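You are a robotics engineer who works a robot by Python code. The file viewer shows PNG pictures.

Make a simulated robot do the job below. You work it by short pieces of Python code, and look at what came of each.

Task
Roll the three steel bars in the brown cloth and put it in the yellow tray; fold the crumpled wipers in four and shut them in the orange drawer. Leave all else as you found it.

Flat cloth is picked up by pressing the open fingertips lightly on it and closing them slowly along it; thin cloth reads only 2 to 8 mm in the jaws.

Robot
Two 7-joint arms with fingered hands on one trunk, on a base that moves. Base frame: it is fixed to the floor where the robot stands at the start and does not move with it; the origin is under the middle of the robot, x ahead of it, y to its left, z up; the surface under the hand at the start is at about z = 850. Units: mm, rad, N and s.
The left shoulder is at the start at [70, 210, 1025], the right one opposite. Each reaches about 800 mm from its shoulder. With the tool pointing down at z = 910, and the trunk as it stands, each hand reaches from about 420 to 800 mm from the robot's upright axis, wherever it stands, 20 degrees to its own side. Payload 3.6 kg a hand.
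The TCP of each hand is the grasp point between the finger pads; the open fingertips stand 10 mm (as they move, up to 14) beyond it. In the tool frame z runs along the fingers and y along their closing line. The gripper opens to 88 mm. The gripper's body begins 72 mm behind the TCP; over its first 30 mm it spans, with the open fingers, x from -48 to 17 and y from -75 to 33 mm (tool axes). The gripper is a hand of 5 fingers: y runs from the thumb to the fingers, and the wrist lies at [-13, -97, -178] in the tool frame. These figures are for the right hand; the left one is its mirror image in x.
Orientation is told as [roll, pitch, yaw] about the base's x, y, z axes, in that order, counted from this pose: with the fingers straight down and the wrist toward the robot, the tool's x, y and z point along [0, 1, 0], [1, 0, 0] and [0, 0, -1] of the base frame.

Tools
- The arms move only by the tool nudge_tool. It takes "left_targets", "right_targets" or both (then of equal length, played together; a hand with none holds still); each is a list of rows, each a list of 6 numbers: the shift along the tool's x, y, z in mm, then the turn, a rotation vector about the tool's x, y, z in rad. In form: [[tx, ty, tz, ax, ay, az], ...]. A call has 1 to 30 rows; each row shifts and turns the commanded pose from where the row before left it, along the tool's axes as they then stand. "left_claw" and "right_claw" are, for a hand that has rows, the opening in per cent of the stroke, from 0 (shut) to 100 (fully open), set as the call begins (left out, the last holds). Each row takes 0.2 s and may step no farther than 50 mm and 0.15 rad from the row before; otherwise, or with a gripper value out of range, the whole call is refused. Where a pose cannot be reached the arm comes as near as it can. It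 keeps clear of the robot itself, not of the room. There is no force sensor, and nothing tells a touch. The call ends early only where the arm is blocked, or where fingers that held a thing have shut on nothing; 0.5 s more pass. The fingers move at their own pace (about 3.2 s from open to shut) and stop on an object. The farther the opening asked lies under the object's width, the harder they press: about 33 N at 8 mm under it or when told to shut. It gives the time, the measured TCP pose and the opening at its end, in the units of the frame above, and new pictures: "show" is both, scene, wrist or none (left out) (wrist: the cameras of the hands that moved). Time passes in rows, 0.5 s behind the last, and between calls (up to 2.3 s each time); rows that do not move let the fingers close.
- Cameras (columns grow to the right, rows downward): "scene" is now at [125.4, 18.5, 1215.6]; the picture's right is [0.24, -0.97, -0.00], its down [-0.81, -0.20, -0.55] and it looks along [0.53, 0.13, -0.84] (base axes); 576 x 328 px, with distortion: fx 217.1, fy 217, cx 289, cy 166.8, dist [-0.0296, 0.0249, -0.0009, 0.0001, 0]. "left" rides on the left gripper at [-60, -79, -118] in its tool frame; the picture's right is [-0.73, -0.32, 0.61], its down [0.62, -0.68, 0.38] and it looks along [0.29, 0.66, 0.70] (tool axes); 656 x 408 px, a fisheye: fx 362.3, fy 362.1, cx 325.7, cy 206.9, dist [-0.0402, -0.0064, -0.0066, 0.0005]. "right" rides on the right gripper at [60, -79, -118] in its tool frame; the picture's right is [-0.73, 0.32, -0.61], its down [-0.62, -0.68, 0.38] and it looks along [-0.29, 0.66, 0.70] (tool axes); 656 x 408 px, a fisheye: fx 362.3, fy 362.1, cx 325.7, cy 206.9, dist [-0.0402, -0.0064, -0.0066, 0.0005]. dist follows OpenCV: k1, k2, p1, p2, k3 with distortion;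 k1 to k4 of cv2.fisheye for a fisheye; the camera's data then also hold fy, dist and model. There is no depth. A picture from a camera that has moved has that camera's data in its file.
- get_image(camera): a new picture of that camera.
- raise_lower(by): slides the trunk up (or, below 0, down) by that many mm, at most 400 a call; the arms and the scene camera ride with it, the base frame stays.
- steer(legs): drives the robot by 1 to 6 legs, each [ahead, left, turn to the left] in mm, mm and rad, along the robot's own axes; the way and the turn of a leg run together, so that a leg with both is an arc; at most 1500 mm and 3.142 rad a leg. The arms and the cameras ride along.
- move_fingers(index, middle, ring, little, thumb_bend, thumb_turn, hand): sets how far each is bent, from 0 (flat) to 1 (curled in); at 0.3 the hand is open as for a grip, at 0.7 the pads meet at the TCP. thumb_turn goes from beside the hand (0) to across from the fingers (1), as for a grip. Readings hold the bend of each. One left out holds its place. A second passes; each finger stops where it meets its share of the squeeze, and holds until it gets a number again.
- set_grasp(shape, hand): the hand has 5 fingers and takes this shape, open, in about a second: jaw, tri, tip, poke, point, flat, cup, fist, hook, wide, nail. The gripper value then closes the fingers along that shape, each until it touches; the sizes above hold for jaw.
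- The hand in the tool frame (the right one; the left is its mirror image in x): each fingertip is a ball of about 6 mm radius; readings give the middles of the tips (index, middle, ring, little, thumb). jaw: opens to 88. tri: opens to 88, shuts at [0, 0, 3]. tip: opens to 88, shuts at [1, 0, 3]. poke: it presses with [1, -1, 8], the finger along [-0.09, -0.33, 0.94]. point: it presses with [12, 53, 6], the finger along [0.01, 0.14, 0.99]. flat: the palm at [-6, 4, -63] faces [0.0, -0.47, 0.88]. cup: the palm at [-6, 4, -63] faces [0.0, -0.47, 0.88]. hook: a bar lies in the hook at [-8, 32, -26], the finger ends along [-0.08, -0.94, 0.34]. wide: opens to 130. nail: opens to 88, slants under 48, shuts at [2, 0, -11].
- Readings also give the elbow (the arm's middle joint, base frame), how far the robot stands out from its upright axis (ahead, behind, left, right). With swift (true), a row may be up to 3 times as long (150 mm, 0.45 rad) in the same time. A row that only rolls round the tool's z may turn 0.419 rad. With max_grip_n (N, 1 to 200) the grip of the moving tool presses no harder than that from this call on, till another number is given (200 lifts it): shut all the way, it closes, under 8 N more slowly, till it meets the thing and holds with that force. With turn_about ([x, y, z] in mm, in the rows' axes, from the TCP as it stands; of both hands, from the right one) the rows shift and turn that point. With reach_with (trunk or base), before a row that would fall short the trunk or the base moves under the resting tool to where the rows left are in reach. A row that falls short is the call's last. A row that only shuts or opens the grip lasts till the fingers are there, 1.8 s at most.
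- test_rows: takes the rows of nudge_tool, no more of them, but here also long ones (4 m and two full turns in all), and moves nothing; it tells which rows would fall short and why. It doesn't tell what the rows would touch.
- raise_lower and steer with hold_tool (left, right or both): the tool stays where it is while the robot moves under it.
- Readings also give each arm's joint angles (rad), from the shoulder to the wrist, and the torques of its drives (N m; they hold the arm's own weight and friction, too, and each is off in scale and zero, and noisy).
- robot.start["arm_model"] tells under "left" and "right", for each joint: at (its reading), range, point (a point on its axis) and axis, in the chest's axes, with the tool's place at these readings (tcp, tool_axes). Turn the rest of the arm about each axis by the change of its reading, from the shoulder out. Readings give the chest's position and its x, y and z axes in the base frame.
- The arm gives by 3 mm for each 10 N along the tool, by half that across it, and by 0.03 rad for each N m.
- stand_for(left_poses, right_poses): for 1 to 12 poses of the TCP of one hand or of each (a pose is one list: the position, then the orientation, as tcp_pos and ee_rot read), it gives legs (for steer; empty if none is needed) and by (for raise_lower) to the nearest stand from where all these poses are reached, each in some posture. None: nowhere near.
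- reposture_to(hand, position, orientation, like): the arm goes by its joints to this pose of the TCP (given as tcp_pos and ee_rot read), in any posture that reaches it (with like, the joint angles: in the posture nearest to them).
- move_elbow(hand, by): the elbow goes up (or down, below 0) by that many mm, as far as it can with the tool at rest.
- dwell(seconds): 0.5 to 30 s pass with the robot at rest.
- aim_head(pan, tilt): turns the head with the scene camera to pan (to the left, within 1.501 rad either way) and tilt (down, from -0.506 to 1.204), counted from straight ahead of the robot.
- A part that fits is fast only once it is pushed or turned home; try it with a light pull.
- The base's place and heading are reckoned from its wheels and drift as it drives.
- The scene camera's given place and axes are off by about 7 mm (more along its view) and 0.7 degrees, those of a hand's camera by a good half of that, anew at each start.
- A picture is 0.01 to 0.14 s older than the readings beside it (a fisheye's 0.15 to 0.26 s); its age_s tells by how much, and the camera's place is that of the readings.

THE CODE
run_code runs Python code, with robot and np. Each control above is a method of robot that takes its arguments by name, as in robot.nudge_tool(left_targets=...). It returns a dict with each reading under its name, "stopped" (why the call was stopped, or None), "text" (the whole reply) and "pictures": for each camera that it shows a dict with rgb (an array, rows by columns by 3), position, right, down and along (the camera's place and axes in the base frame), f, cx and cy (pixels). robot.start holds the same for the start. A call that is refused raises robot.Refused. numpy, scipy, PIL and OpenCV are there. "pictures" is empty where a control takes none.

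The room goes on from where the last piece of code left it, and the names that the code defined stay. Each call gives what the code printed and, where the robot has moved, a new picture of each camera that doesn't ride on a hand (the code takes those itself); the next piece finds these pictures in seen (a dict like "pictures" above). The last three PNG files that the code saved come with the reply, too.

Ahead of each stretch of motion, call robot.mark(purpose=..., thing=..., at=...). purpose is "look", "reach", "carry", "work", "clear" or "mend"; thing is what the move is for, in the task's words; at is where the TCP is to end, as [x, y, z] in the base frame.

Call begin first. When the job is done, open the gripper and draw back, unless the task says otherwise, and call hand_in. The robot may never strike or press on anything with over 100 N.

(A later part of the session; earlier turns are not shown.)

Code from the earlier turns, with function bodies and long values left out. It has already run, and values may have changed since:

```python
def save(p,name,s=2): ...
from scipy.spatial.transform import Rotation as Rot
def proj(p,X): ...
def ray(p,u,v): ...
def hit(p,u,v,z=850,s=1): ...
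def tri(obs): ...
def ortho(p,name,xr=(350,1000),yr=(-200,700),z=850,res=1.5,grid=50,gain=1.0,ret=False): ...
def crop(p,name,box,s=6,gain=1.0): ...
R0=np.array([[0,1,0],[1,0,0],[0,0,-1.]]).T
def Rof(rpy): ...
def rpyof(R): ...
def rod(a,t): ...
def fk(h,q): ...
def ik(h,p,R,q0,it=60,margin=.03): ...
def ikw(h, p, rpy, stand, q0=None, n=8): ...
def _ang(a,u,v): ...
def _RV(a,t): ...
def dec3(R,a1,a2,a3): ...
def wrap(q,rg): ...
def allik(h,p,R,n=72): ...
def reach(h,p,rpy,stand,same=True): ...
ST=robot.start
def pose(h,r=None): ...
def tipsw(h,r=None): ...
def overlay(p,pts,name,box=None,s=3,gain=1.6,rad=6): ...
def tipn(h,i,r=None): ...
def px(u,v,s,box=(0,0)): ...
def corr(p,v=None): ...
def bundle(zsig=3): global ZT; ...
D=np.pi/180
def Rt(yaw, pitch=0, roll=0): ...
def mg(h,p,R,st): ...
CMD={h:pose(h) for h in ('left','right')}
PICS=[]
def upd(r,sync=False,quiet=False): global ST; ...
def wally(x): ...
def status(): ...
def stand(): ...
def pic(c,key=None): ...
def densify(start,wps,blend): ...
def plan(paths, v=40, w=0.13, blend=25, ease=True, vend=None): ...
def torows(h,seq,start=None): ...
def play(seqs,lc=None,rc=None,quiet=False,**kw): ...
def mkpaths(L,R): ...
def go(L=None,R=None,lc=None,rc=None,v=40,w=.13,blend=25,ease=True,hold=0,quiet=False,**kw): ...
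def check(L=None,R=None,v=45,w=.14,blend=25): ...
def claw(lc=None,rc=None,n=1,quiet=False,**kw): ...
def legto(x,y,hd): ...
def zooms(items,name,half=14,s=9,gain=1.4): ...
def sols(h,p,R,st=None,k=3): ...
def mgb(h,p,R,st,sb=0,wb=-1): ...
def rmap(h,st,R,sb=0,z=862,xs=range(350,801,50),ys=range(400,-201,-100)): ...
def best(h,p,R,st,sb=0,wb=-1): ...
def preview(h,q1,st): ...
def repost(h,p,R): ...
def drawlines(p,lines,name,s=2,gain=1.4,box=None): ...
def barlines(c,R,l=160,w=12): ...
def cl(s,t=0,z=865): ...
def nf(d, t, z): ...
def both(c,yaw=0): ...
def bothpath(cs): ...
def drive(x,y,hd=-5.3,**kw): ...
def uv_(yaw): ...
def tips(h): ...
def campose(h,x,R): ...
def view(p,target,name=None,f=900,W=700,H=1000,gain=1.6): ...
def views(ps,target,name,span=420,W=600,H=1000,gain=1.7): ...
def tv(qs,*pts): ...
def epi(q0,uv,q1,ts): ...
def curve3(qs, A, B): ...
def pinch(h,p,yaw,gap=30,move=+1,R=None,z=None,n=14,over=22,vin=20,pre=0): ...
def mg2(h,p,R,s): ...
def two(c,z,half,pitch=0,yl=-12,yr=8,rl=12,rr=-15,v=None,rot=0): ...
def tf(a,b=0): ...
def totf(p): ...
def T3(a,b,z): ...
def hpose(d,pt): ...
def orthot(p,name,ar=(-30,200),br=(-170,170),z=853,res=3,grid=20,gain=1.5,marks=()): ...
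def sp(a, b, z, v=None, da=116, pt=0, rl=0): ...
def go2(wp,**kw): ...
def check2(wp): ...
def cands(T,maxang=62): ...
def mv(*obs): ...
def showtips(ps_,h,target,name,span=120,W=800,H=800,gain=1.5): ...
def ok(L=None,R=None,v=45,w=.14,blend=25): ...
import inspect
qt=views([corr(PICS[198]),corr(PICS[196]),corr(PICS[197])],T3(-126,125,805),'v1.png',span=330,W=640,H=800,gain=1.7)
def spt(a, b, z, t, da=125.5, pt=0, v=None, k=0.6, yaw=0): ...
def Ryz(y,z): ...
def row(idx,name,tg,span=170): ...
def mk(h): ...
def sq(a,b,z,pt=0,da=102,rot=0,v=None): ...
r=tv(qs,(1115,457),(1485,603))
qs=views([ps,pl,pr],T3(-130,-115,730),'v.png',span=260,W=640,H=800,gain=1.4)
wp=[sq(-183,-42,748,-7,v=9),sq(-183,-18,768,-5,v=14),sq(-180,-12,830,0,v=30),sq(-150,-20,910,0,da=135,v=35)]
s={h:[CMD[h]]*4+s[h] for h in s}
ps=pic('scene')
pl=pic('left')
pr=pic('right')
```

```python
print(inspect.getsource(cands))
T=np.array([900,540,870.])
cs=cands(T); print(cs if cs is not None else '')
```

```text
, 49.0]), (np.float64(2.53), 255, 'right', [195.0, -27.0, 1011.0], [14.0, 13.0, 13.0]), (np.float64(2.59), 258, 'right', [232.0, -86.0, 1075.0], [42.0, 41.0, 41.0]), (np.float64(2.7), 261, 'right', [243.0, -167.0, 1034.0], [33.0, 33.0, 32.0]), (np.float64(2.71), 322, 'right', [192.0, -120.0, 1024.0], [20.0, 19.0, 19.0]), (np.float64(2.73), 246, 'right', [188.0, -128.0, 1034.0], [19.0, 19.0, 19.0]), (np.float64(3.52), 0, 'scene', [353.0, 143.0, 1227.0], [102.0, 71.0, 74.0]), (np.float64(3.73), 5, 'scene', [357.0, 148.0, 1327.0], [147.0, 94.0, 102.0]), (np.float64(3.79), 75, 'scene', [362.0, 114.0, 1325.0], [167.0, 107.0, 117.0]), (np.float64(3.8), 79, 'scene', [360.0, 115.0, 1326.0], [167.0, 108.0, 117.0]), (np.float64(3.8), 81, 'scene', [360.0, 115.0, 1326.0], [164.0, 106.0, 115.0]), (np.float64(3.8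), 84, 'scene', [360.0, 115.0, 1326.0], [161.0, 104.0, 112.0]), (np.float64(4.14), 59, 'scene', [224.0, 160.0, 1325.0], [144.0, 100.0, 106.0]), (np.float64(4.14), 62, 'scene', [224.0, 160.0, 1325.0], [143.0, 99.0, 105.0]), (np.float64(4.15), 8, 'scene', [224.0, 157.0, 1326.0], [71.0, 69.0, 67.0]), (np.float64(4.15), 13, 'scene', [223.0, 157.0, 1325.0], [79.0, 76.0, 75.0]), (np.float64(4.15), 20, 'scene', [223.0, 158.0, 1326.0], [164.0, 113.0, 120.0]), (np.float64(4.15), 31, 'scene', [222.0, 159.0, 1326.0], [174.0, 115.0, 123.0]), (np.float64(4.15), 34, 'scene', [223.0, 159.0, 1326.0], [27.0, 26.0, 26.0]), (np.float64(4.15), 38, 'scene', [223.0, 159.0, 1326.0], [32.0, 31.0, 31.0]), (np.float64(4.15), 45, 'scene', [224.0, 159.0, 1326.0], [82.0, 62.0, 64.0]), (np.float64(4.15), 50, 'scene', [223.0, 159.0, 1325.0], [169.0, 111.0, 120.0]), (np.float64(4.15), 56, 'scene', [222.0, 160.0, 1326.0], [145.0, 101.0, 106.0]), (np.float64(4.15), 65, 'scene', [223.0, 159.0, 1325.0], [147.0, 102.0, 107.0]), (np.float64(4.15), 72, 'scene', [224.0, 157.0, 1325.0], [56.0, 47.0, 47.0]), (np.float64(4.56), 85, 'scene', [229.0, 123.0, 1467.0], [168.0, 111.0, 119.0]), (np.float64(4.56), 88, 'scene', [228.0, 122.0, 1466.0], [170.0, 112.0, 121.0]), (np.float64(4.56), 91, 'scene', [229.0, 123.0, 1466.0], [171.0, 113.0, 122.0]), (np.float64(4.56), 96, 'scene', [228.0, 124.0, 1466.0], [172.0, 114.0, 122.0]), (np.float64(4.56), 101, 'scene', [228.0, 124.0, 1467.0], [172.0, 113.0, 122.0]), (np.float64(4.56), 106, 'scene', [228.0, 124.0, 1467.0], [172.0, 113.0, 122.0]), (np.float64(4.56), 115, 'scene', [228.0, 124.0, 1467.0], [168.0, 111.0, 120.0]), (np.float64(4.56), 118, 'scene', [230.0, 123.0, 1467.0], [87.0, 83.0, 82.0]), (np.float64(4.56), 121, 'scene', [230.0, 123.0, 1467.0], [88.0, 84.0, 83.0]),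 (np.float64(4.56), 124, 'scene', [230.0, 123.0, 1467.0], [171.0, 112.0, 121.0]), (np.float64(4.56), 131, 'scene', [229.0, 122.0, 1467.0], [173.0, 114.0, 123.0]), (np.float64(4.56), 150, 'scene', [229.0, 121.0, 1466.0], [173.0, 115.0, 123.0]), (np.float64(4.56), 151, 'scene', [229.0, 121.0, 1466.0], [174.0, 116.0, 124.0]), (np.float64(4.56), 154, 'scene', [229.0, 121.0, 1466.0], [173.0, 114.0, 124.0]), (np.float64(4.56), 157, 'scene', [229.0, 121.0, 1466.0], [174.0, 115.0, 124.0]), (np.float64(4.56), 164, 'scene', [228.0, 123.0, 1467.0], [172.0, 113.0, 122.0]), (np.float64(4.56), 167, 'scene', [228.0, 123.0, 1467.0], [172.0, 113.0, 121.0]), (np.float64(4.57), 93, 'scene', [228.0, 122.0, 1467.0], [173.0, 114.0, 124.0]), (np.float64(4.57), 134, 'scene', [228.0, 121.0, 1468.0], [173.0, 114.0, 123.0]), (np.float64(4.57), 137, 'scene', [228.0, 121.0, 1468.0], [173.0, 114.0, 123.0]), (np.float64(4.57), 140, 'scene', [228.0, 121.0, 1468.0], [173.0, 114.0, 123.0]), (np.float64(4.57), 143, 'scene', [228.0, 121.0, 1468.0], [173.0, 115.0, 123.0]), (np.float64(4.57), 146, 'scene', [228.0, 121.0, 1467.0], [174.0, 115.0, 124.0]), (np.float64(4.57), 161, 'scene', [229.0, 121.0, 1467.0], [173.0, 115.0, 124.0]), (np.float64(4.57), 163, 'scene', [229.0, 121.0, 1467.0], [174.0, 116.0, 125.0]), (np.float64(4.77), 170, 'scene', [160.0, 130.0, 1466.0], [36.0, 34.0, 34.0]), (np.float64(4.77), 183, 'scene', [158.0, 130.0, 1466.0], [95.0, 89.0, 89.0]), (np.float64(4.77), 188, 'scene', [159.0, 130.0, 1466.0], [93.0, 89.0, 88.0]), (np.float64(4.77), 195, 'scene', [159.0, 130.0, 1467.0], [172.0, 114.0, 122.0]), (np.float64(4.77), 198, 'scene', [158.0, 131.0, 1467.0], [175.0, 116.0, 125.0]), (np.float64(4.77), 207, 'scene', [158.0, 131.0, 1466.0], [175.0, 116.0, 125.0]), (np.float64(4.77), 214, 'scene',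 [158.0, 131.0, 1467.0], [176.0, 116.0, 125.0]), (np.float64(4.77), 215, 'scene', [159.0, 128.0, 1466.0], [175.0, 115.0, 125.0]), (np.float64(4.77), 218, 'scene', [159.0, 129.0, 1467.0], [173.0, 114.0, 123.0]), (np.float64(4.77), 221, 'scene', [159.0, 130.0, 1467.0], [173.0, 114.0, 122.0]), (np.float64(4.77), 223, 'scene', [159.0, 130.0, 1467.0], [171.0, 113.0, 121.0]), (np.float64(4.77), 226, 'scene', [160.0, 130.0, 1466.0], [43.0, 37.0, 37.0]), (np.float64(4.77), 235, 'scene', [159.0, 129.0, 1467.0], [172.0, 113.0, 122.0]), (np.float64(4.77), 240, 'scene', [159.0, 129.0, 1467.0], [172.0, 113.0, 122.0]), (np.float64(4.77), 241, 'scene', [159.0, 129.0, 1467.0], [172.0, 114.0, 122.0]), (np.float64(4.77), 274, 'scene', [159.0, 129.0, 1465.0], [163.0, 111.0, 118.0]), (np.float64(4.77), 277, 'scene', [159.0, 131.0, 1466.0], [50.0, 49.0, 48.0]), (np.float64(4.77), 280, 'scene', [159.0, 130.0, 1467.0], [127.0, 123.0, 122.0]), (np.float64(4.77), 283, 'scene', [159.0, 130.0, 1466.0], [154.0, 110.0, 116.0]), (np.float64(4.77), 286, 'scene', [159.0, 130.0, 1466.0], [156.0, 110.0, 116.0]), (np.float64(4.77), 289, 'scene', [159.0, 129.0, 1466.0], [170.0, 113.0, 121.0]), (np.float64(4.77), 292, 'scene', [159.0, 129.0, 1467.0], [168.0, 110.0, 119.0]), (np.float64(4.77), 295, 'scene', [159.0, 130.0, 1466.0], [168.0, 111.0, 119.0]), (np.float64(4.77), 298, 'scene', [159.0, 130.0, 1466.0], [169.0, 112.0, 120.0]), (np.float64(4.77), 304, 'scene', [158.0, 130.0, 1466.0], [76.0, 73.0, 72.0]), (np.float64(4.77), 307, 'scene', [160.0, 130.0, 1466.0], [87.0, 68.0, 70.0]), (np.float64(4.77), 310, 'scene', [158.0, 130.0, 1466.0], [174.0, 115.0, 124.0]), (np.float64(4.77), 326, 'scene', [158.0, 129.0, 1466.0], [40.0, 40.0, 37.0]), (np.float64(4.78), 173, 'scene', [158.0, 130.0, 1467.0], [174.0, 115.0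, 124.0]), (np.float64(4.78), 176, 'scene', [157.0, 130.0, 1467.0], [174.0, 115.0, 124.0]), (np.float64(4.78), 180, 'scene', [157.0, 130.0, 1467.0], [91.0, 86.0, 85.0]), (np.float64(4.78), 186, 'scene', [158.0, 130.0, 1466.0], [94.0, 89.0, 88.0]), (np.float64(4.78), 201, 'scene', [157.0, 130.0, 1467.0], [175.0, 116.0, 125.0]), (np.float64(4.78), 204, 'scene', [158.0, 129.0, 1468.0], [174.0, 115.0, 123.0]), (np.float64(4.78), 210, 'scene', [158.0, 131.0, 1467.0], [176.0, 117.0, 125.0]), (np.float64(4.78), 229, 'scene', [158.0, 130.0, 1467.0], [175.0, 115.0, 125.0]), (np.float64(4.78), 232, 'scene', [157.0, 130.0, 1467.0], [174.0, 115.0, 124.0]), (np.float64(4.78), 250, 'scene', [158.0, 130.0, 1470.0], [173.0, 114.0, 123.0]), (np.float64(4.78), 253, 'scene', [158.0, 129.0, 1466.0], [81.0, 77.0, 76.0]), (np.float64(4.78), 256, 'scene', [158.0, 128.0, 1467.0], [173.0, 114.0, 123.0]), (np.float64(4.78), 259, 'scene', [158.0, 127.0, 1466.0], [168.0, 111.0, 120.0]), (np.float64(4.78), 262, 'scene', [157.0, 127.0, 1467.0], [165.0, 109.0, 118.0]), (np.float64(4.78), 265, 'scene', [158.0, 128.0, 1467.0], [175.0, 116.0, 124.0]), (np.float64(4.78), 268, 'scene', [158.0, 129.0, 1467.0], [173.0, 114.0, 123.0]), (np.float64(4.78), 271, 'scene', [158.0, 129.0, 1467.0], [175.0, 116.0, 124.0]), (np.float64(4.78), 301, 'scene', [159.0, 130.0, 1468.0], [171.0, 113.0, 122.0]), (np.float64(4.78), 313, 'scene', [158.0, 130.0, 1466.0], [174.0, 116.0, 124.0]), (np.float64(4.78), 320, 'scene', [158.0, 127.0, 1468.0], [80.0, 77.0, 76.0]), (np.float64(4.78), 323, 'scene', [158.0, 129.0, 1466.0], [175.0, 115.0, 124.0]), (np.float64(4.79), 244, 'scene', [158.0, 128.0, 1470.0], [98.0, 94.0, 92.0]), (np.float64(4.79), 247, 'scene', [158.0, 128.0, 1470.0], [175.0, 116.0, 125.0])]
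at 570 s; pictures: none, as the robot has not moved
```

```python
good=[c for c in cs if c[4][0]>1.25*c[4][1] and c[4][0]>50]
for c in good[:22]: print(c)
```

```text
(np.float64(1.13), 211, 'left', [508.0, 467.0, 970.0], [184.0, 123.0, 131.0])
(np.float64(1.18), 212, 'left', [508.0, 467.0, 1030.0], [177.0, 121.0, 128.0])
(np.float64(1.2), 35, 'left', [606.0, 256.0, 1018.0], [138.0, 104.0, 108.0])
(np.float64(1.24), 32, 'left', [584.0, 258.0, 1018.0], [161.0, 113.0, 120.0])
(np.float64(1.28), 208, 'left', [463.0, 468.0, 1006.0], [178.0, 120.0, 128.0])
(np.float64(1.46), 27, 'left', [462.0, 268.0, 982.0], [159.0, 108.0, 115.0])
(np.float64(1.5), 25, 'left', [450.0, 270.0, 1004.0], [123.0, 92.0, 95.0])
(np.float64(1.5), 227, 'left', [587.0, 160.0, 1099.0], [169.0, 116.0, 123.0])
(np.float64(1.51), 51, 'left', [433.0, 283.0, 992.0], [163.0, 113.0, 120.0])
(np.float64(1.51), 308, 'left', [584.0, 150.0, 1090.0], [176.0, 123.0, 130.0])
(np.float64(1.55), 171, 'left', [551.0, 160.0, 1090.0], [164.0, 115.0, 122.0])
(np.float64(1.73), 311, 'left', [378.0, 197.0, 935.0], [102.0, 75.0, 78.0])
(np.float64(1.76), 174, 'left', [375.0, 185.0, 935.0], [51.0, 37.0, 39.0])
(np.float64(1.77), 314, 'left', [363.0, 200.0, 956.0], [164.0, 111.0, 118.0])
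(np.float64(1.8), 297, 'right', [452.0, 138.0, 1124.0], [163.0, 109.0, 118.0])
(np.float64(1.81), 300, 'right', [452.0, 136.0, 1128.0], [158.0, 106.0, 115.0])
(np.float64(1.82), 94, 'right', [506.0, 58.0, 1092.0], [162.0, 109.0, 119.0])
(np.float64(1.96), 159, 'right', [489.0, 24.0, 1134.0], [177.0, 120.0, 130.0])
(np.float64(1.97), 153, 'right', [495.0, 27.0, 1156.0], [153.0, 103.0, 111.0])
(np.float64(1.97), 156, 'right', [493.0, 27.0, 1151.0], [159.0, 107.0, 116.0])
(np.float64(1.97), 160, 'right', [483.0, 17.0, 1118.0], [164.0, 110.0, 119.0])
(np.float64(1.98), 149, 'right', [511.0, 40.0, 1205.0], [163.0, 110.0, 119.0])
at 570 s; pictures: none, as the robot has not moved
```

```python
Q1=views([corr(PICS[i]) for i in (211,212)],T,'v1.png',span=220,W=950,H=700,gain=1.3)
Q2=views([corr(PICS[i]) for i in (32,227)],T,'v2.png',span=220,W=950,H=700,gain=1.3)
Q3=views([corr(PICS[i]) for i in (163,297)],T,'v3.png',span=220,W=950,H=700,gain=1.3)
```

```text
at 570 s; pictures: v1.png, v2.png, v3.png
```

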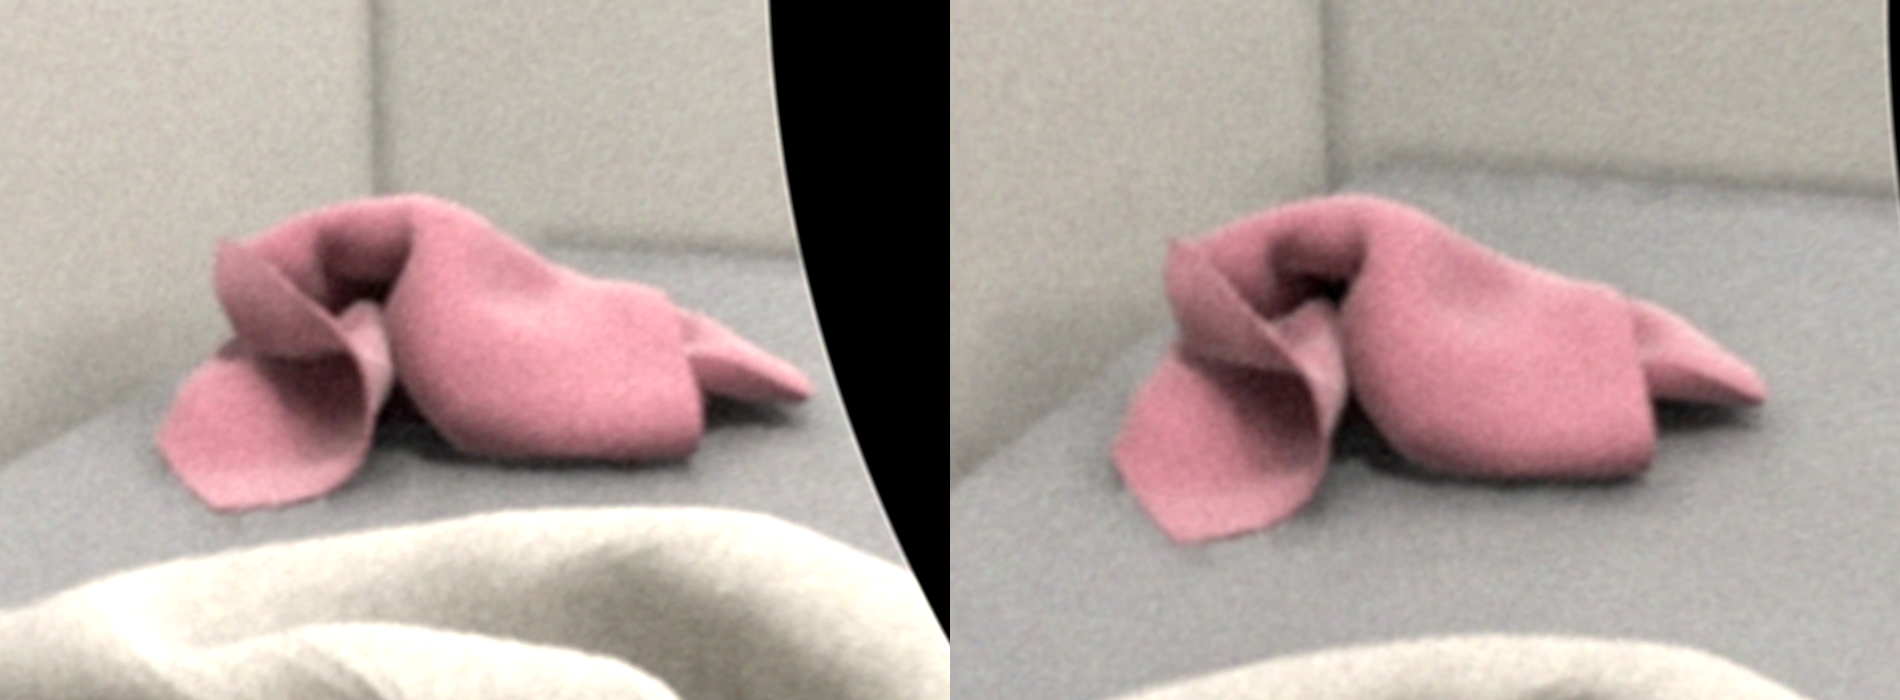

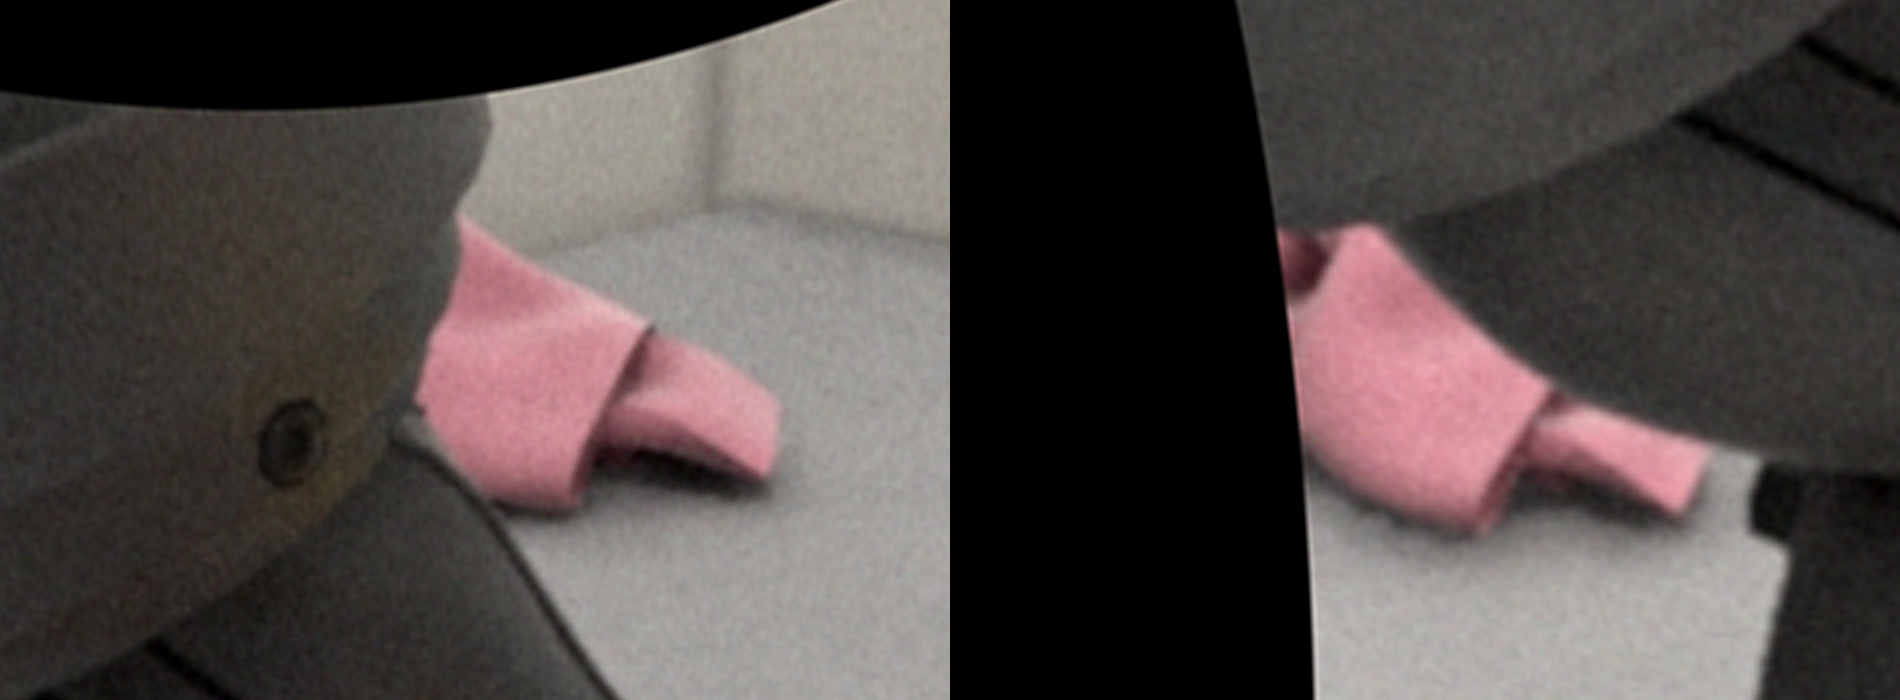

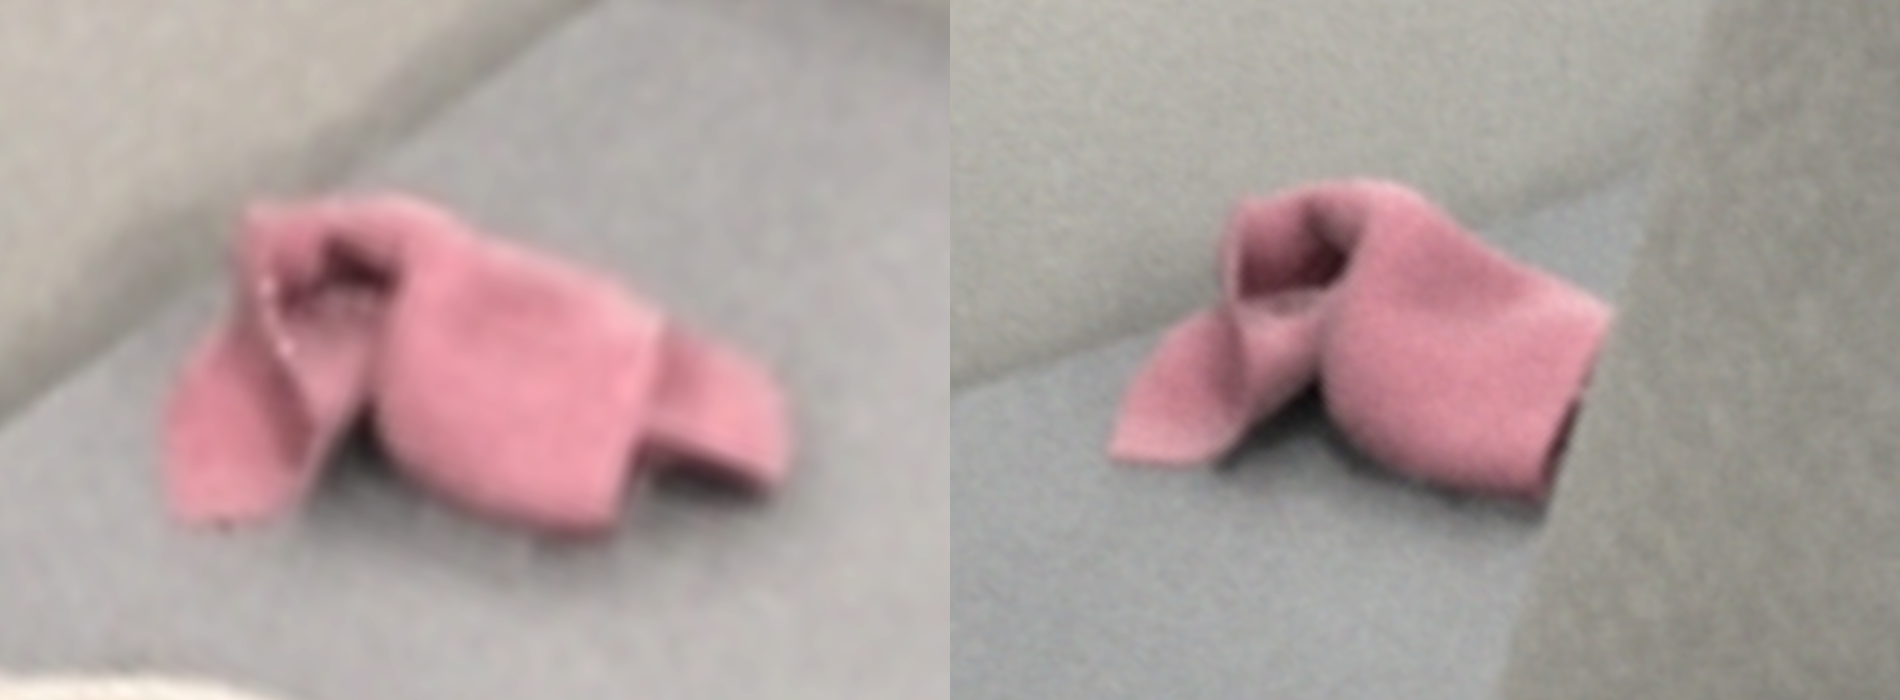

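```python
def tq(*obs): return tri([(q,u%950,v,1) for q,u,v in obs])
print('corner',tq((Q1[0],217,511),(Q1[1],1178,543),(Q3[0],172,520),(Q3[1],1110,458)))
print('corner hit',[hit(q,u%950,v,853).round(0) for q,u,v in [(Q1[0],217,511),(Q1[1],1178,543),(Q3[0],172,520),(Q3[1],1110,458)]])
QQ=[Q1[1],Q3[1]]
H1=curve3(QQ,[(280,533),(330,518),(362,485),(372,440),(368,400),(345,362),(310,325),(270,280),(225,240)],[(1110,458),(1160,463),(1212,463),(1240,425),(1248,385),(1238,330),(1234,280),(1238,205)]); print(H1.round(0))
H2=curve3(QQ,[(200,510),(165,455),(180,410),(215,358)],[(1110,458),(1122,408),(1150,360),(1190,322),(1228,303)]); print(H2.round(0))
print('right end',tq((Q1[1],1765,400),(Q2[0],768,478),(Q2[1],1678,515),(Q3[0],778,482)), tq((Q2[0],780,400),(Q2[1],1705,452)))
```

```text
corner (array([808.3, 589.6, 847.4]), [0.8, 0.3, 3.4, 3.2])
corner hit [array([796., 585., 853.]), array([799., 586., 853.]), array([799., 585., 853.]), array([805., 581., 853.])]
[[796. 570. 860.   0.]
 [818. 564. 852.   0.]
 [831. 558. 856.   0.]
 [838. 557. 867.   0.]
 [840. 558. 878.   0.]
 [845. 566. 886.   0.]
 [856. 579. 892.   0.]
 [873. 597. 899.   0.]
 [895. 618. 902.   1.]]
[[826. 604. 846.   0.]
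 [853. 626. 848.   0.]
 [864. 624. 858.   0.]
 [885. 621. 867.   0.]]
right end (array([903.5, 434.6, 858.3]), [1.8, 1.3, 1.4, 0.7]) (array([915.7, 438.7, 873.1]), [2.5, 2.5])
at 570 s; pictures: none, as the robot has not moved
```

```python
W1=curve3([Q3[0],Q3[1]],[(290,505),(320,455),(350,415),(375,385)],[(1212,463),(1250,432),(1290,400),(1320,375)]); print(W1.round(0))
def rpy(R): return Rot.from_matrix(R@R0.T).as_euler('xyz')
print(rpy(pose('left')[1]),ST['left_ee_rot'])
for p in (35,45,55):
    dr=np.array([.98,.17,0]); z=dr*np.cos(p*D)+np.array([0,0,-np.sin(p*D)]); R_=Ryz([-.17,.98,0],z)
    r=robot.stand_for(left_poses=[list(map(float,np.r_[[853,561,872],rpy(R_)]))]); print(p,r['text'][:260])
```

```text
[[827. 561. 850.   0.]
 [848. 564. 853.   0.]
 [864. 564. 858.   0.]
 [875. 562. 863.   0.]]
[-0.002  0.    -1.67 ] [-0.002, 0.0, -1.67]
35 legs: [[150.0, 75.0, 0.0]]
by: -200.0
45 legs: [[150.0, 75.0, 0.0]]
by: -200.0
55 legs: [[150.0, 75.0, 0.0], [0.0, 0.0, -0.262]]
by: -100.0
at 570 s; pictures: scene
```

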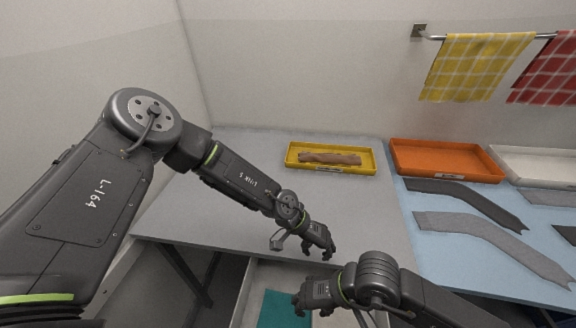

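```python
fw=np.array([np.cos(-5.3*D),np.sin(-5.3*D),0])
def tst(h,wps,dx=0,dz=0):
    w=[(np.array(p,float)-dx*fw-[0,0,dz],R) for p,R in wps]
    s=plan(mkpaths(w if h=='left' else None,w if h=='right' else None),45,.14,25,False); q=s[h]; st=int(np.ceil(len(q)/30)); q=q[::-1][::st][::-1]
    return robot.test_rows(**{h+'_targets':torows(h,q)})['text'].split('\n')[0][:330]
def RP(p,yaw=10,tilt=0):
    dr=np.array([np.cos(yaw*D),np.sin(yaw*D),0]); z=dr*np.cos(p*D)+np.array([0,0,-np.sin(p*D)]); R_=Ryz([-dr[1],dr[0],0],z)
    return R_@Rot.from_euler('z',tilt*D).as_matrix()
G=np.array([853,561,872.])
for dx,dz in [(100,-60),(120,-100)]:
  for p in (35,50):
    print(dx,dz,p,tst('left',[(np.array([640,300,1000.])+dx*fw+[0,0,dz],Rt(-10,0,-20)),(np.array([760,500,960.]),RP(p,0)),(G,RP(p))],dx,dz))
```

```text
100 -60 35 left hand would fall short: row 9, 10, 11, 12, 13, 14, 15, 28 (row 9: joint 3, 7 at its end (1 is at the shoulder); short by 8.0 mm and 0.052 rad; another posture of the arm reaches the last pose; with reach_with the robot looks for a place from which the rows are in reach)
100 -60 50 left hand would fall short: row 9, 10, 11, 12, 13, 14, 15, 16, 17, 18, 19, 20 (row 9: joint 3, 7 at its end (1 is at the shoulder); short by 18.0 mm and 0.105 rad; another posture of the arm reaches the last pose; with reach_with the robot looks for a place from which the rows are in reach)
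120 -100 35 left hand would fall short: row 9, 10, 11, 12, 13, 14, 15, 16 (row 9: joint 3, 7 at its end (1 is at the shoulder); short by 8.0 mm and 0.052 rad; another posture of the arm reaches the last pose; with reach_with the robot looks for a place from which the rows are in reach)
120 -100 50 left hand would fall short: row 9, 10, 11, 12, 13, 14, 15, 16, 17, 18, 19, 20, 21, 22, 23, 24 (row 9: joint 3, 7 at its end (1 is at the shoulder); short by 18.0 mm and 0.105 rad; another posture of the arm reaches the last pose; with reach_with the robot looks for a place from which the rows are in reach)
at 570 s; pictures: scene
```

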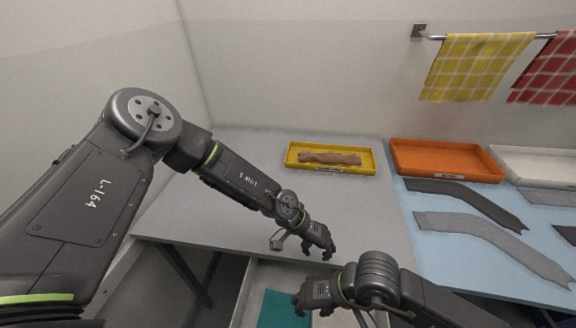

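```python
for i in (205,206,208,209,211,212,213,216,219):
    st=PICS[i]['st']; print(i,st['clock'],'L',st['left_tcp_pos'],np.degrees(st['left_ee_rot']).round(0),np.round(st['left_joint angles'],2),'R',st['right_tcp_pos'],np.degrees(st['right_ee_rot']).round(0),np.round(st['right_joint angles'],2))
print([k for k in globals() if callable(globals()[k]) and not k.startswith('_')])
print([k for k in ST.keys()])
print(robot.start['arm_model']['left']['range'])
```

```text
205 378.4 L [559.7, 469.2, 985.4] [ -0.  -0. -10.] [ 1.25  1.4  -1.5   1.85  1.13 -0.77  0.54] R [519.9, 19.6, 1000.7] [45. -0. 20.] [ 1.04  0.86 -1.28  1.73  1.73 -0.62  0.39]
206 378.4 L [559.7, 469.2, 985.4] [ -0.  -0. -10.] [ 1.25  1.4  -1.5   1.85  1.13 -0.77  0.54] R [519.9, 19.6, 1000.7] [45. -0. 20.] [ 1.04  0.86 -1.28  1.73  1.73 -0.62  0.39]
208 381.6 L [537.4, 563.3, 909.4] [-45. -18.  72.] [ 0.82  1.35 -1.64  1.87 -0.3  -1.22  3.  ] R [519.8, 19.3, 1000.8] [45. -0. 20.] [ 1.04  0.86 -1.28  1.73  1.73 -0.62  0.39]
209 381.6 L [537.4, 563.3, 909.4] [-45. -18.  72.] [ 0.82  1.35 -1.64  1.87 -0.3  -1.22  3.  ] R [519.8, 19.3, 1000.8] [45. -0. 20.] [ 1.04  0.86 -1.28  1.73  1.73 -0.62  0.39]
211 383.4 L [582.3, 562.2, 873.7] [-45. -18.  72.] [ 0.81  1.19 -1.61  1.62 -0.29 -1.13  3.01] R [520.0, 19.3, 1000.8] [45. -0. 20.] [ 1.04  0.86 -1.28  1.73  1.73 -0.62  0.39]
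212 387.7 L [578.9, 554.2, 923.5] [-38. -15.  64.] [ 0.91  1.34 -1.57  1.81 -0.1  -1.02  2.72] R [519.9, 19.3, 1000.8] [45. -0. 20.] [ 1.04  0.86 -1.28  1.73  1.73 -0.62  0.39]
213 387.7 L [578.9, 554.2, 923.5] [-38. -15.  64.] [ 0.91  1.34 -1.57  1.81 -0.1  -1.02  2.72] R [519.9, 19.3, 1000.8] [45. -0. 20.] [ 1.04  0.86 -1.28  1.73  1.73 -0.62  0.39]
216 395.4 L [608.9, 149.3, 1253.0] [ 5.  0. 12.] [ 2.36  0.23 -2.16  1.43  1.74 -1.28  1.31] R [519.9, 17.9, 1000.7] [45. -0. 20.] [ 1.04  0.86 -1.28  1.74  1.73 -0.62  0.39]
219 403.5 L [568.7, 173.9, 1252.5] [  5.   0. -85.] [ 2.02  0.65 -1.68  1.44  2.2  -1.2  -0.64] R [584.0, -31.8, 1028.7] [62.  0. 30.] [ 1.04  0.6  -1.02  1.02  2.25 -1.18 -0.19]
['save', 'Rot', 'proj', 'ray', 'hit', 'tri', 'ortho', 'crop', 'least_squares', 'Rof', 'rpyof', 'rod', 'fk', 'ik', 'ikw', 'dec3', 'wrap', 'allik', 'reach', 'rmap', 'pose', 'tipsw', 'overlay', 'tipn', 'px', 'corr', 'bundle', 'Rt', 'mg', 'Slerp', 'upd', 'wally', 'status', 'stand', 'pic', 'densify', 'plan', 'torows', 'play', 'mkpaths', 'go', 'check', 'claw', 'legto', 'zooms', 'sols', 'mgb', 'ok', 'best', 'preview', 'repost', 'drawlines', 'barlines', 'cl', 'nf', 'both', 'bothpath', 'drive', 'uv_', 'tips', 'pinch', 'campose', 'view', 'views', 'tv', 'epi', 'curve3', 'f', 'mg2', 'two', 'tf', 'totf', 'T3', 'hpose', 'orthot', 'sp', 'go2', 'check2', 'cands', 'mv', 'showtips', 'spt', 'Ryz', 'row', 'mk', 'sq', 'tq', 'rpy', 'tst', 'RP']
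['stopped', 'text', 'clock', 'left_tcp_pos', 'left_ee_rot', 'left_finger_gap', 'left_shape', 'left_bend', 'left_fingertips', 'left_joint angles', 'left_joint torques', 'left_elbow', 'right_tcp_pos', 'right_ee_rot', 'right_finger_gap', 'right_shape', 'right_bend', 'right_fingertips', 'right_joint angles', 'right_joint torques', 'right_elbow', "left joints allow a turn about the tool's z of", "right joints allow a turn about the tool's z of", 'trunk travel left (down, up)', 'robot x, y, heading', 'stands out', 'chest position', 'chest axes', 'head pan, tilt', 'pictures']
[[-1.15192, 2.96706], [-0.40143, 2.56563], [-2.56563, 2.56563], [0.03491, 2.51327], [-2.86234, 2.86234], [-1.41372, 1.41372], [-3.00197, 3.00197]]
at 570 s; pictures: none, as the robot has not moved
```

```python
for st in [(120,135,-5.3*D,1180),(135,150,-5.3*D,1150)]:
  print(st)
  for p in (30,45,60):
    print(p,[(yw,tl,mg2('left',G,RP(p,yw,tl),st)) for yw in (-10,10,25) for tl in (0,25)])
print(RP(40,10,25).round(2))
```

```text
(120, 135, -0.09250245035569947, 1180)
30 [(-10, 0, (0.79, 0.13)), (-10, 25, (0.88, 0.43)), (10, 0, (0.58, 0.58)), (10, 25, (0.68, 0.72)), (25, 0, (0.32, 0.48)), (25, 25, (0.48, 0.54))]
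45 [(-10, 0, (0.6, 0.4)), (-10, 25, (0.84, -1.0)), (10, 0, (0.49, 0.49)), (10, 25, (0.64, 0.57)), (25, 0, (-1.0, -1.0)), (25, 25, (0.51, 0.51))]
60 [(-10, 0, (0.57, 0.57)), (-10, 25, (0.74, 0.38)), (10, 0, (0.37, 0.37)), (10, 25, (0.54, 0.54)), (25, 0, (-1.0, -1.0)), (25, 25, (0.44, 0.44))]
(135, 150, -0.09250245035569947, 1150)
30 [(-10, 0, (0.68, 0.1)), (-10, 25, (0.92, 0.23)), (10, 0, (0.5, 0.5)), (10, 25, (0.66, 0.66)), (25, 0, (0.4, 0.4)), (25, 25, (0.49, 0.49))]
45 [(-10, 0, (0.49, 0.33)), (-10, 25, (0.71, -1.0)), (10, 0, (0.41, 0.41)), (10, 25, (0.56, 0.51)), (25, 0, (0.35, 0.35)), (25, 25, (0.44, 0.44))]
60 [(-10, 0, (0.46, 0.46)), (-10, 25, (0.63, 0.32)), (10, 0, (0.36, 0.36)), (10, 25, (0.43, 0.43)), (25, 0, (-1.0, -1.0)), (25, 25, (0.38, 0.38))]
[[-0.65  0.11  0.75]
 [ 0.32  0.94  0.13]
 [-0.69  0.32 -0.64]]
at 570 s; pictures: none, as the robot has not moved
```

```python
for st in [(125,140,-5.3*D,1253),(135,145,-5.3*D,1253),(125,140,-5.3*D,1215)]:
  print(st,[(p,yw,tl,mg2('left',G,RP(p,yw,tl),st)) for p in (35,45) for yw in (0,10) for tl in (15,)])
st=(130,140,-5.3*D,1253)
sols('left',G,RP(42,5,15),st)
sols('left',G-70*RP(42,5,15)[:,2],RP(42,5,15),st)
print(ST['left_joint angles'],ST['right_joint angles'])
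```

```text
(125, 140, -0.09250245035569947, 1253) [(35, 0, 15, (0.67, 0.68)), (35, 10, 15, (0.47, 0.53)), (45, 0, 15, (0.7, 0.59)), (45, 10, 15, (0.55, 0.55))]
(135, 145, -0.09250245035569947, 1253) [(35, 0, 15, (0.7, 0.68)), (35, 10, 15, (0.56, 0.67)), (45, 0, 15, (0.73, 0.55)), (45, 10, 15, (0.63, 0.62))]
(125, 140, -0.09250245035569947, 1215) [(35, 0, 15, (0.77, 0.59)), (35, 10, 15, (0.66, 0.66)), (45, 0, 15, (0.69, 0.5)), (45, 10, 15, (0.6, 0.6))]
  sh 0 wr 1 [ 0.66  0.2   0.26  0.74  2.13  0.6  -1.06] [ 428.  392. 1035.] 0.6
  sh 0 wr 1 [ 0.65  0.23  0.18  0.74  2.19  0.62 -1.03] [ 427.  399. 1035.] 0.63
  sh 0 wr 1 [ 1.33  0.49 -2.56  0.74 -2.53  0.77  0.11] [ 492.  449. 1164.] 0.0
  sh 0 wr -1 [ 0.66  0.2   0.26  0.74 -1.01 -0.6   2.08] [ 428.  392. 1035.] 0.6
  sh 0 wr -1 [ 0.65  0.32 -0.06  0.74 -0.79 -0.7   2.21] [ 424.  419. 1039.] 0.7
  sh 0 wr -1 [ 1.33  0.09  2.56  0.74  1.41 -0.4  -2.62] [ 509.  359. 1158.] 0.01
  sh 0 wr 1 [ 0.42  0.12  0.34  1.3   2.43  0.78 -1.48] [371. 376. 989.] 0.43
  sh 0 wr 1 [ 0.44  0.08  0.41  1.3   2.4   0.75 -1.54] [375. 363. 990.] 0.46
  sh 0 wr 1 [ 1.57  0.75 -2.51  1.3  -2.74  1.05  0.15] [ 471.  516. 1231.] 0.05
  sh 0 wr -1 [ 0.42  0.12  0.34  1.3  -0.71 -0.78  1.66] [371. 376. 989.] 0.52
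  sh 0 wr -1 [ 0.41  0.17  0.27  1.3  -0.68 -0.82  1.72] [368. 389. 989.] 0.57
  sh 0 wr -1 [ 1.57  0.75 -2.51  1.3   0.41 -1.05 -2.99] [ 471.  516. 1231.] 0.01
[1.817, 0.269, -2.464, 1.787, -0.476, 0.162, 1.988] [0.503, 0.649, -1.091, 2.281, -2.204, 1.22, 2.875]
at 570 s; pictures: none, as the robot has not moved
```

```python
RG=RP(42,5,15); sh=np.array([114,11,0.]); PRE=G-75*RG[:,2]+[0,0,8]; st0=stand()
pL=PRE-sh; print(pL)
Q,E,m=reach('left',pL,RG,st0,same=False); q0=np.array(ST['left_joint angles'])
okm=(m>.3)&(E[:,1]<560); dd=np.linalg.norm(Q-q0,axis=1); 
for wb in (1,-1):
    k=okm&(np.sign(Q[:,5])==wb); i=np.where(k)[0][dd[k].argmin()]; print(wb,Q[i].round(2),m[i].round(2),dd[i].round(2)); preview('left',Q[i],st0)
    if wb==-1: qL=Q[i]
print('right'); print(tst('right',[(np.array([420,50,960.]),Rt(60,0,15)),(np.array([520,20,1000.]),Rt(20,0,45)),(np.array([590,-30,1020.]),Rt(8,0,58))]))
preview('right',np.array([1.04,0.86,-1.28,1.73,1.73,-0.62,0.39]),st0)
```

```text
[683.47622987 545.14229956 930.18479548]
1 [ 0.38  0.28  0.12  1.35  2.55  0.92 -1.33] 0.31 5.45
[436.  84. 912.] [ 404.  369. 1305.] [ 458.  179. 1090.] [ 0. -0. -1.]
[390. -29. 975.] [ 409.  363. 1258.] [ 446.  117. 1104.] [-0.15 -0.34 -0.93]
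[ 379. -103. 1083.] [ 406.  360. 1213.] [ 447.   82. 1133.] [-0.24 -0.69 -0.68]
[ 426. -117. 1208.] [ 397.  361. 1168.] [ 466.   77. 1163.] [-0.16 -0.95 -0.27]
[ 527.  -56. 1303.] [ 381.  365. 1126.] [ 500.  104. 1181.] [ 0.14 -0.98  0.14]
[ 649.   74. 1322.] [ 358.  373. 1086.] [ 538.  160. 1176.] [ 0.58 -0.74  0.34]
[ 740.  246. 1247.] [ 328.  383. 1050.] [ 565.  240. 1145.] [ 0.92 -0.34  0.18]
[ 755.  416. 1099.] [ 290.  395. 1017.] [ 568.  337. 1090.] [ 0.97 -0.01 -0.24]
[683. 545. 930.] [246. 409. 991.] [ 535.  442. 1022.] [ 0.74  0.06 -0.67]
-1 [ 0.43  0.65 -0.39  1.35 -0.34 -1.1   2.22] 0.31 2.87
[436.  84. 912.] [ 404.  369. 1305.] [ 458.  179. 1090.] [ 0. -0. -1.]
[453.  -3. 951.] [ 407.  378. 1259.] [ 455.  144. 1090.] [ 0.01 -0.3  -0.95]
[ 497.  -49. 1004.] [ 402.  389. 1214.] [ 463.  128. 1098.] [ 0.08 -0.55 -0.83]
[ 564.  -45. 1051.] [ 391.  403. 1172.] [ 482.  133. 1105.] [ 0.21 -0.69 -0.69]
[ 641.   11. 1075.] [ 373.  419. 1134.] [ 507.  160. 1105.] [ 0.4  -0.72 -0.57]
[ 708.  111. 1069.] [ 349.  436. 1100.] [ 532.  208. 1095.] [ 0.59 -0.63 -0.51]
[ 745.  245. 1035.] [ 319.  455. 1072.] [ 549.  274. 1075.] [ 0.73 -0.45 -0.51]
[738. 395. 983.] [ 285.  476. 1051.] [ 551.  354. 1049.] [ 0.79 -0.2  -0.58]
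[684. 545. 930.] [ 248.  497. 1037.] [ 535.  442. 1022.] [ 0.74  0.06 -0.67]
right
right hand would fall short: row 5, 6, 7, 8, 9, 10, 11, 12 (row 5: joint 6, 7 at its end (1 is at the shoulder); short by 18.0 mm and 0.14 rad; another posture of the arm reaches the last pose; with reach_with the robot looks for a place from which the rows are in reach)
[302.  95. 912.] [ 187. -263. 1032.] [ 305.   -2. 1090.] [ 0. -0. -1.]
[277. 132. 951.] [ 198. -271. 1045.] [ 327.  -11. 1086.] [-0.17  0.3  -0.94]
[ 288.  156. 1010.] [ 208. -278. 1059.] [ 349.  -23. 1083.] [-0.26  0.6  -0.76]
[ 342.  163. 1065.] [ 216. -285. 1073.] [ 371.  -37. 1083.] [-0.19  0.81 -0.55]
[ 422.  147. 1092.] [ 223. -292. 1087.] [ 394.  -54. 1085.] [-0.    0.9  -0.44]
[ 498.  112. 1082.] [ 230. -299. 1103.] [ 415.  -73. 1090.] [ 0.17  0.86 -0.47]
[ 544.   70. 1046.] [ 234. -305. 1118.] [ 436.  -94. 1097.] [ 0.19  0.77 -0.61]
[ 548.   36. 1011.] [ 238. -311. 1133.] [ 455. -117. 1107.] [ 0.03  0.69 -0.72]
[ 519.   18. 1004.] [ 240. -317. 1149.] [ 472. -142. 1120.] [-0.23  0.67 -0.71]
at 570 s; pictures: scene
```

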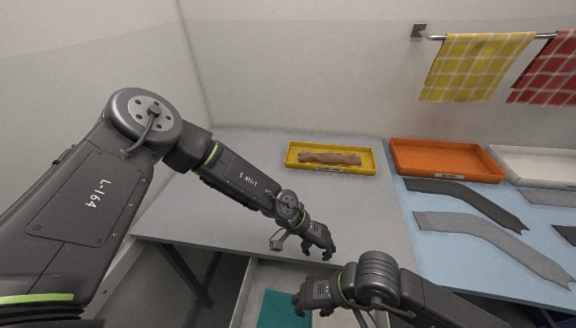

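```python
opts={
'a':[(np.array([540,330,985.]),Rt(-30,20,0)),(np.array([600,470,985.]),Rt(30,25,-20)),(pL,RG)],
'b':[(np.array([520,260,985.]),Rt(-60,15,0)),(np.array([560,420,985.]),Rt(-10,25,0)),(np.array([620,510,970.]),Rt(45,22,-25)),(pL,RG)],
'c':[(np.array([520,260,985.]),Rt(-70,0,-25)),(np.array([560,420,985.]),Rt(-15,10,-35)),(np.array([620,510,970.]),Rt(45,15,-42)),(pL,RG)],
'd':[(np.array([520,300,985.]),Rt(-80,-15,0)),(np.array([560,450,985.]),Rt(-20,10,-10)),(np.array([620,510,970.]),Rt(45,20,-30)),(pL,RG)],
'e':[(np.array([520,260,985.]),Rt(-70,20,20)),(np.array([560,420,985.]),Rt(-10,35,5)),(np.array([620,510,970.]),Rt(45,30,-25)),(pL,RG)]}
for k,w in opts.items(): print(k,tst('left',w+[(pL+75*RG[:,2]-[0,0,8],RG)]))
print(np.degrees(rpyof(RG)))
```

```text
a every row is in reach
b every row is in reach
c every row is in reach
d left hand would fall short: row 15, 16, 17, 18, 19, 20, 21, 22, 23, 24 (row 15: joint 3, 7 at its end (1 is at the shoulder); short by 8.0 mm and 0.14 rad; another posture of the arm reaches the last pose; with reach_with the robot looks for a place from which the rows are in reach)
e every row is in reach
[-47.01067369 -11.08937751  84.83526764]
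at 570 s; pictures: scene
```

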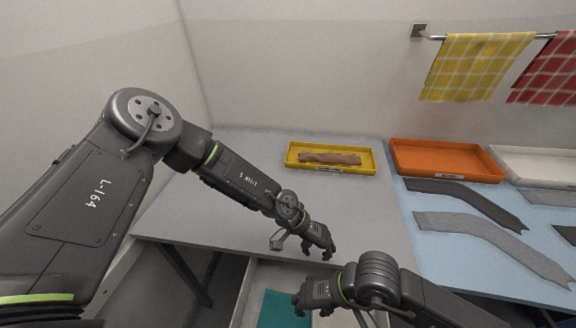

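```python
robot.mark(purpose='reach',thing='pink wiper',at=list(map(float,PRE)))
ok(L=opts['c'])
go(L=opts['c'],lc=22,v=42,w=.14,max_grip_n=6)
qR=[1.13,0.84,-1.37,1.46,2.27,-0.52,0.1]
preview('right',np.array(qR),stand())
```

```text
L [684.5 545.3 929.6] rpy [-46.9 -11.2  84.6] err [ 1.   0.2 -0.6] 0.3 gap 19.3 elb [287.0, 550.0, 1137.0] q [ 0.92  0.95 -1.34  1.37  0.02 -1.18  2.73]
R [304.1  95.5 910.4] rpy [ 0.2  0.2 84.6] err [0.3 1.6 0.4] 0.3 gap 29.7 elb [186.0, -263.0, 1033.0] q [ 0.5   0.65 -1.09  2.28 -2.2   1.22  2.87]
base [16.0, 129.3, -0.09] chest z 1254.0 out [650.0, 270.0, 520.0, 450.0] t 576.9
[302.  96. 912.] [ 186. -263. 1033.] [ 305.   -2. 1090.] [ 0. -0. -1.]
[275. 130. 948.] [ 200. -270. 1047.] [ 334.  -12. 1080.] [-0.21  0.3  -0.93]
[ 295.  153. 1008.] [ 212. -277. 1062.] [ 363.  -26. 1073.] [-0.32  0.61 -0.73]
[ 365.  156. 1061.] [ 223. -284. 1078.] [ 392.  -45. 1068.] [-0.22  0.84 -0.5 ]
[ 462.  130. 1080.] [ 232. -290. 1094.] [ 421.  -68. 1068.] [ 0.01  0.92 -0.4 ]
[ 547.   81. 1062.] [ 239. -296. 1111.] [ 448.  -95. 1072.] [ 0.2   0.87 -0.45]
[ 593.   29. 1027.] [ 245. -302. 1129.] [ 473. -125. 1080.] [ 0.21  0.79 -0.58]
[ 599.   -8. 1006.] [ 249. -308. 1146.] [ 495. -159. 1093.] [ 0.06  0.77 -0.63]
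[ 587.  -24. 1028.] [ 252. -314. 1164.] [ 514. -195. 1109.] [-0.12  0.84 -0.52]
at 577 s; pictures: scene
```

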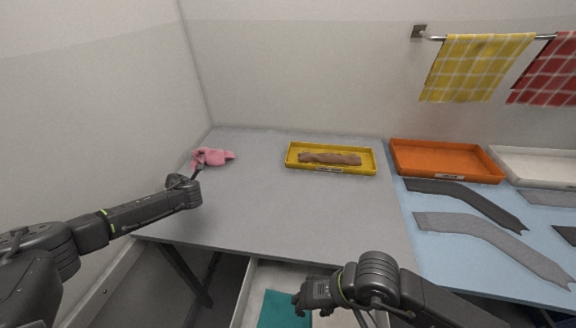

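```python
robot.mark(purpose='reach',thing='pink wiper',at=[590,-40,1020])
r=robot.reposture_to(hand='right',position=[590.,-40.,1020.],orientation=[float(a) for a in rpyof(Rt(8,0,58))],like=qR); upd(r,sync=True)
robot.mark(purpose='reach',thing='pink wiper',at=list(map(float,PRE)))
print(legto(130,140,-5.3))
r=drive(130,140,-5.3); print(r['text'][:200])
ps=pic('scene'); pl=pic('left'); pr=pic('right')
Vv=views([pl,ps],np.array([845,575,872.]),'v.png',span=150,W=950,H=800,gain=1.3)
save(pl,'l.png',1.5)
```

```text
L [684.7 544.3 929.7] rpy [-46.9 -11.2  84.6] err [0. 0. 0.] 0.0 gap 19.3 elb [287.0, 551.0, 1137.0] q [ 0.92  0.96 -1.34  1.38  0.02 -1.19  2.73]
R [ 590.3  -39.6 1020. ] rpy [58.  0.  8.] err [0. 0. 0.] 0.0 gap 29.7 elb [245.0, -316.0, 1153.0] q [ 1.07  0.85 -1.29  1.44  2.22 -0.57  0.1 ]
base [16.0, 129.3, -0.09] chest z 1252.4 out [650.0, 270.0, 520.0, 490.0] t 581.8
[112.55069816736717, 21.04369700914466, -0.002502450355699473]
L [799.3 554.  930.1] rpy [-46.9 -11.2  84.5] err [0. 0. 0.] 0.0 gap 19.3 elb [402.0, 562.0, 1137.0] q [ 0.92  0.96 -1.34  1.38  0.02 -1.19  2.73]
R [ 703.5  -29.7 1020.2] rpy [58.  -0.1  7.8] err [0. 0. 0.] 0.0 gap 29.7 elb [358.0, -306.0, 1153.0] q [ 1.07  0.85 -1.29  1.44  2.22 -0.57  0.1 ]
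base [130.8, 139.7, -0.091] chest z 1252.4 out [650.0, 270.0, 520.0, 490.0] t 583.9
clock: 583.9
left_tcp_pos: [799.3, 554.0, 930.1]
left_ee_rot: [-0.819, -0.196, 1.475]
left_finger_gap: 19.3
left_shape: tri
left_bend: [0.59, 0.59, 0.95, 0.96, 0.61, 1.0]
left_fingertips: [[-7.3, 16.9
at 584 s; pictures: scene, v.png, l.png
```

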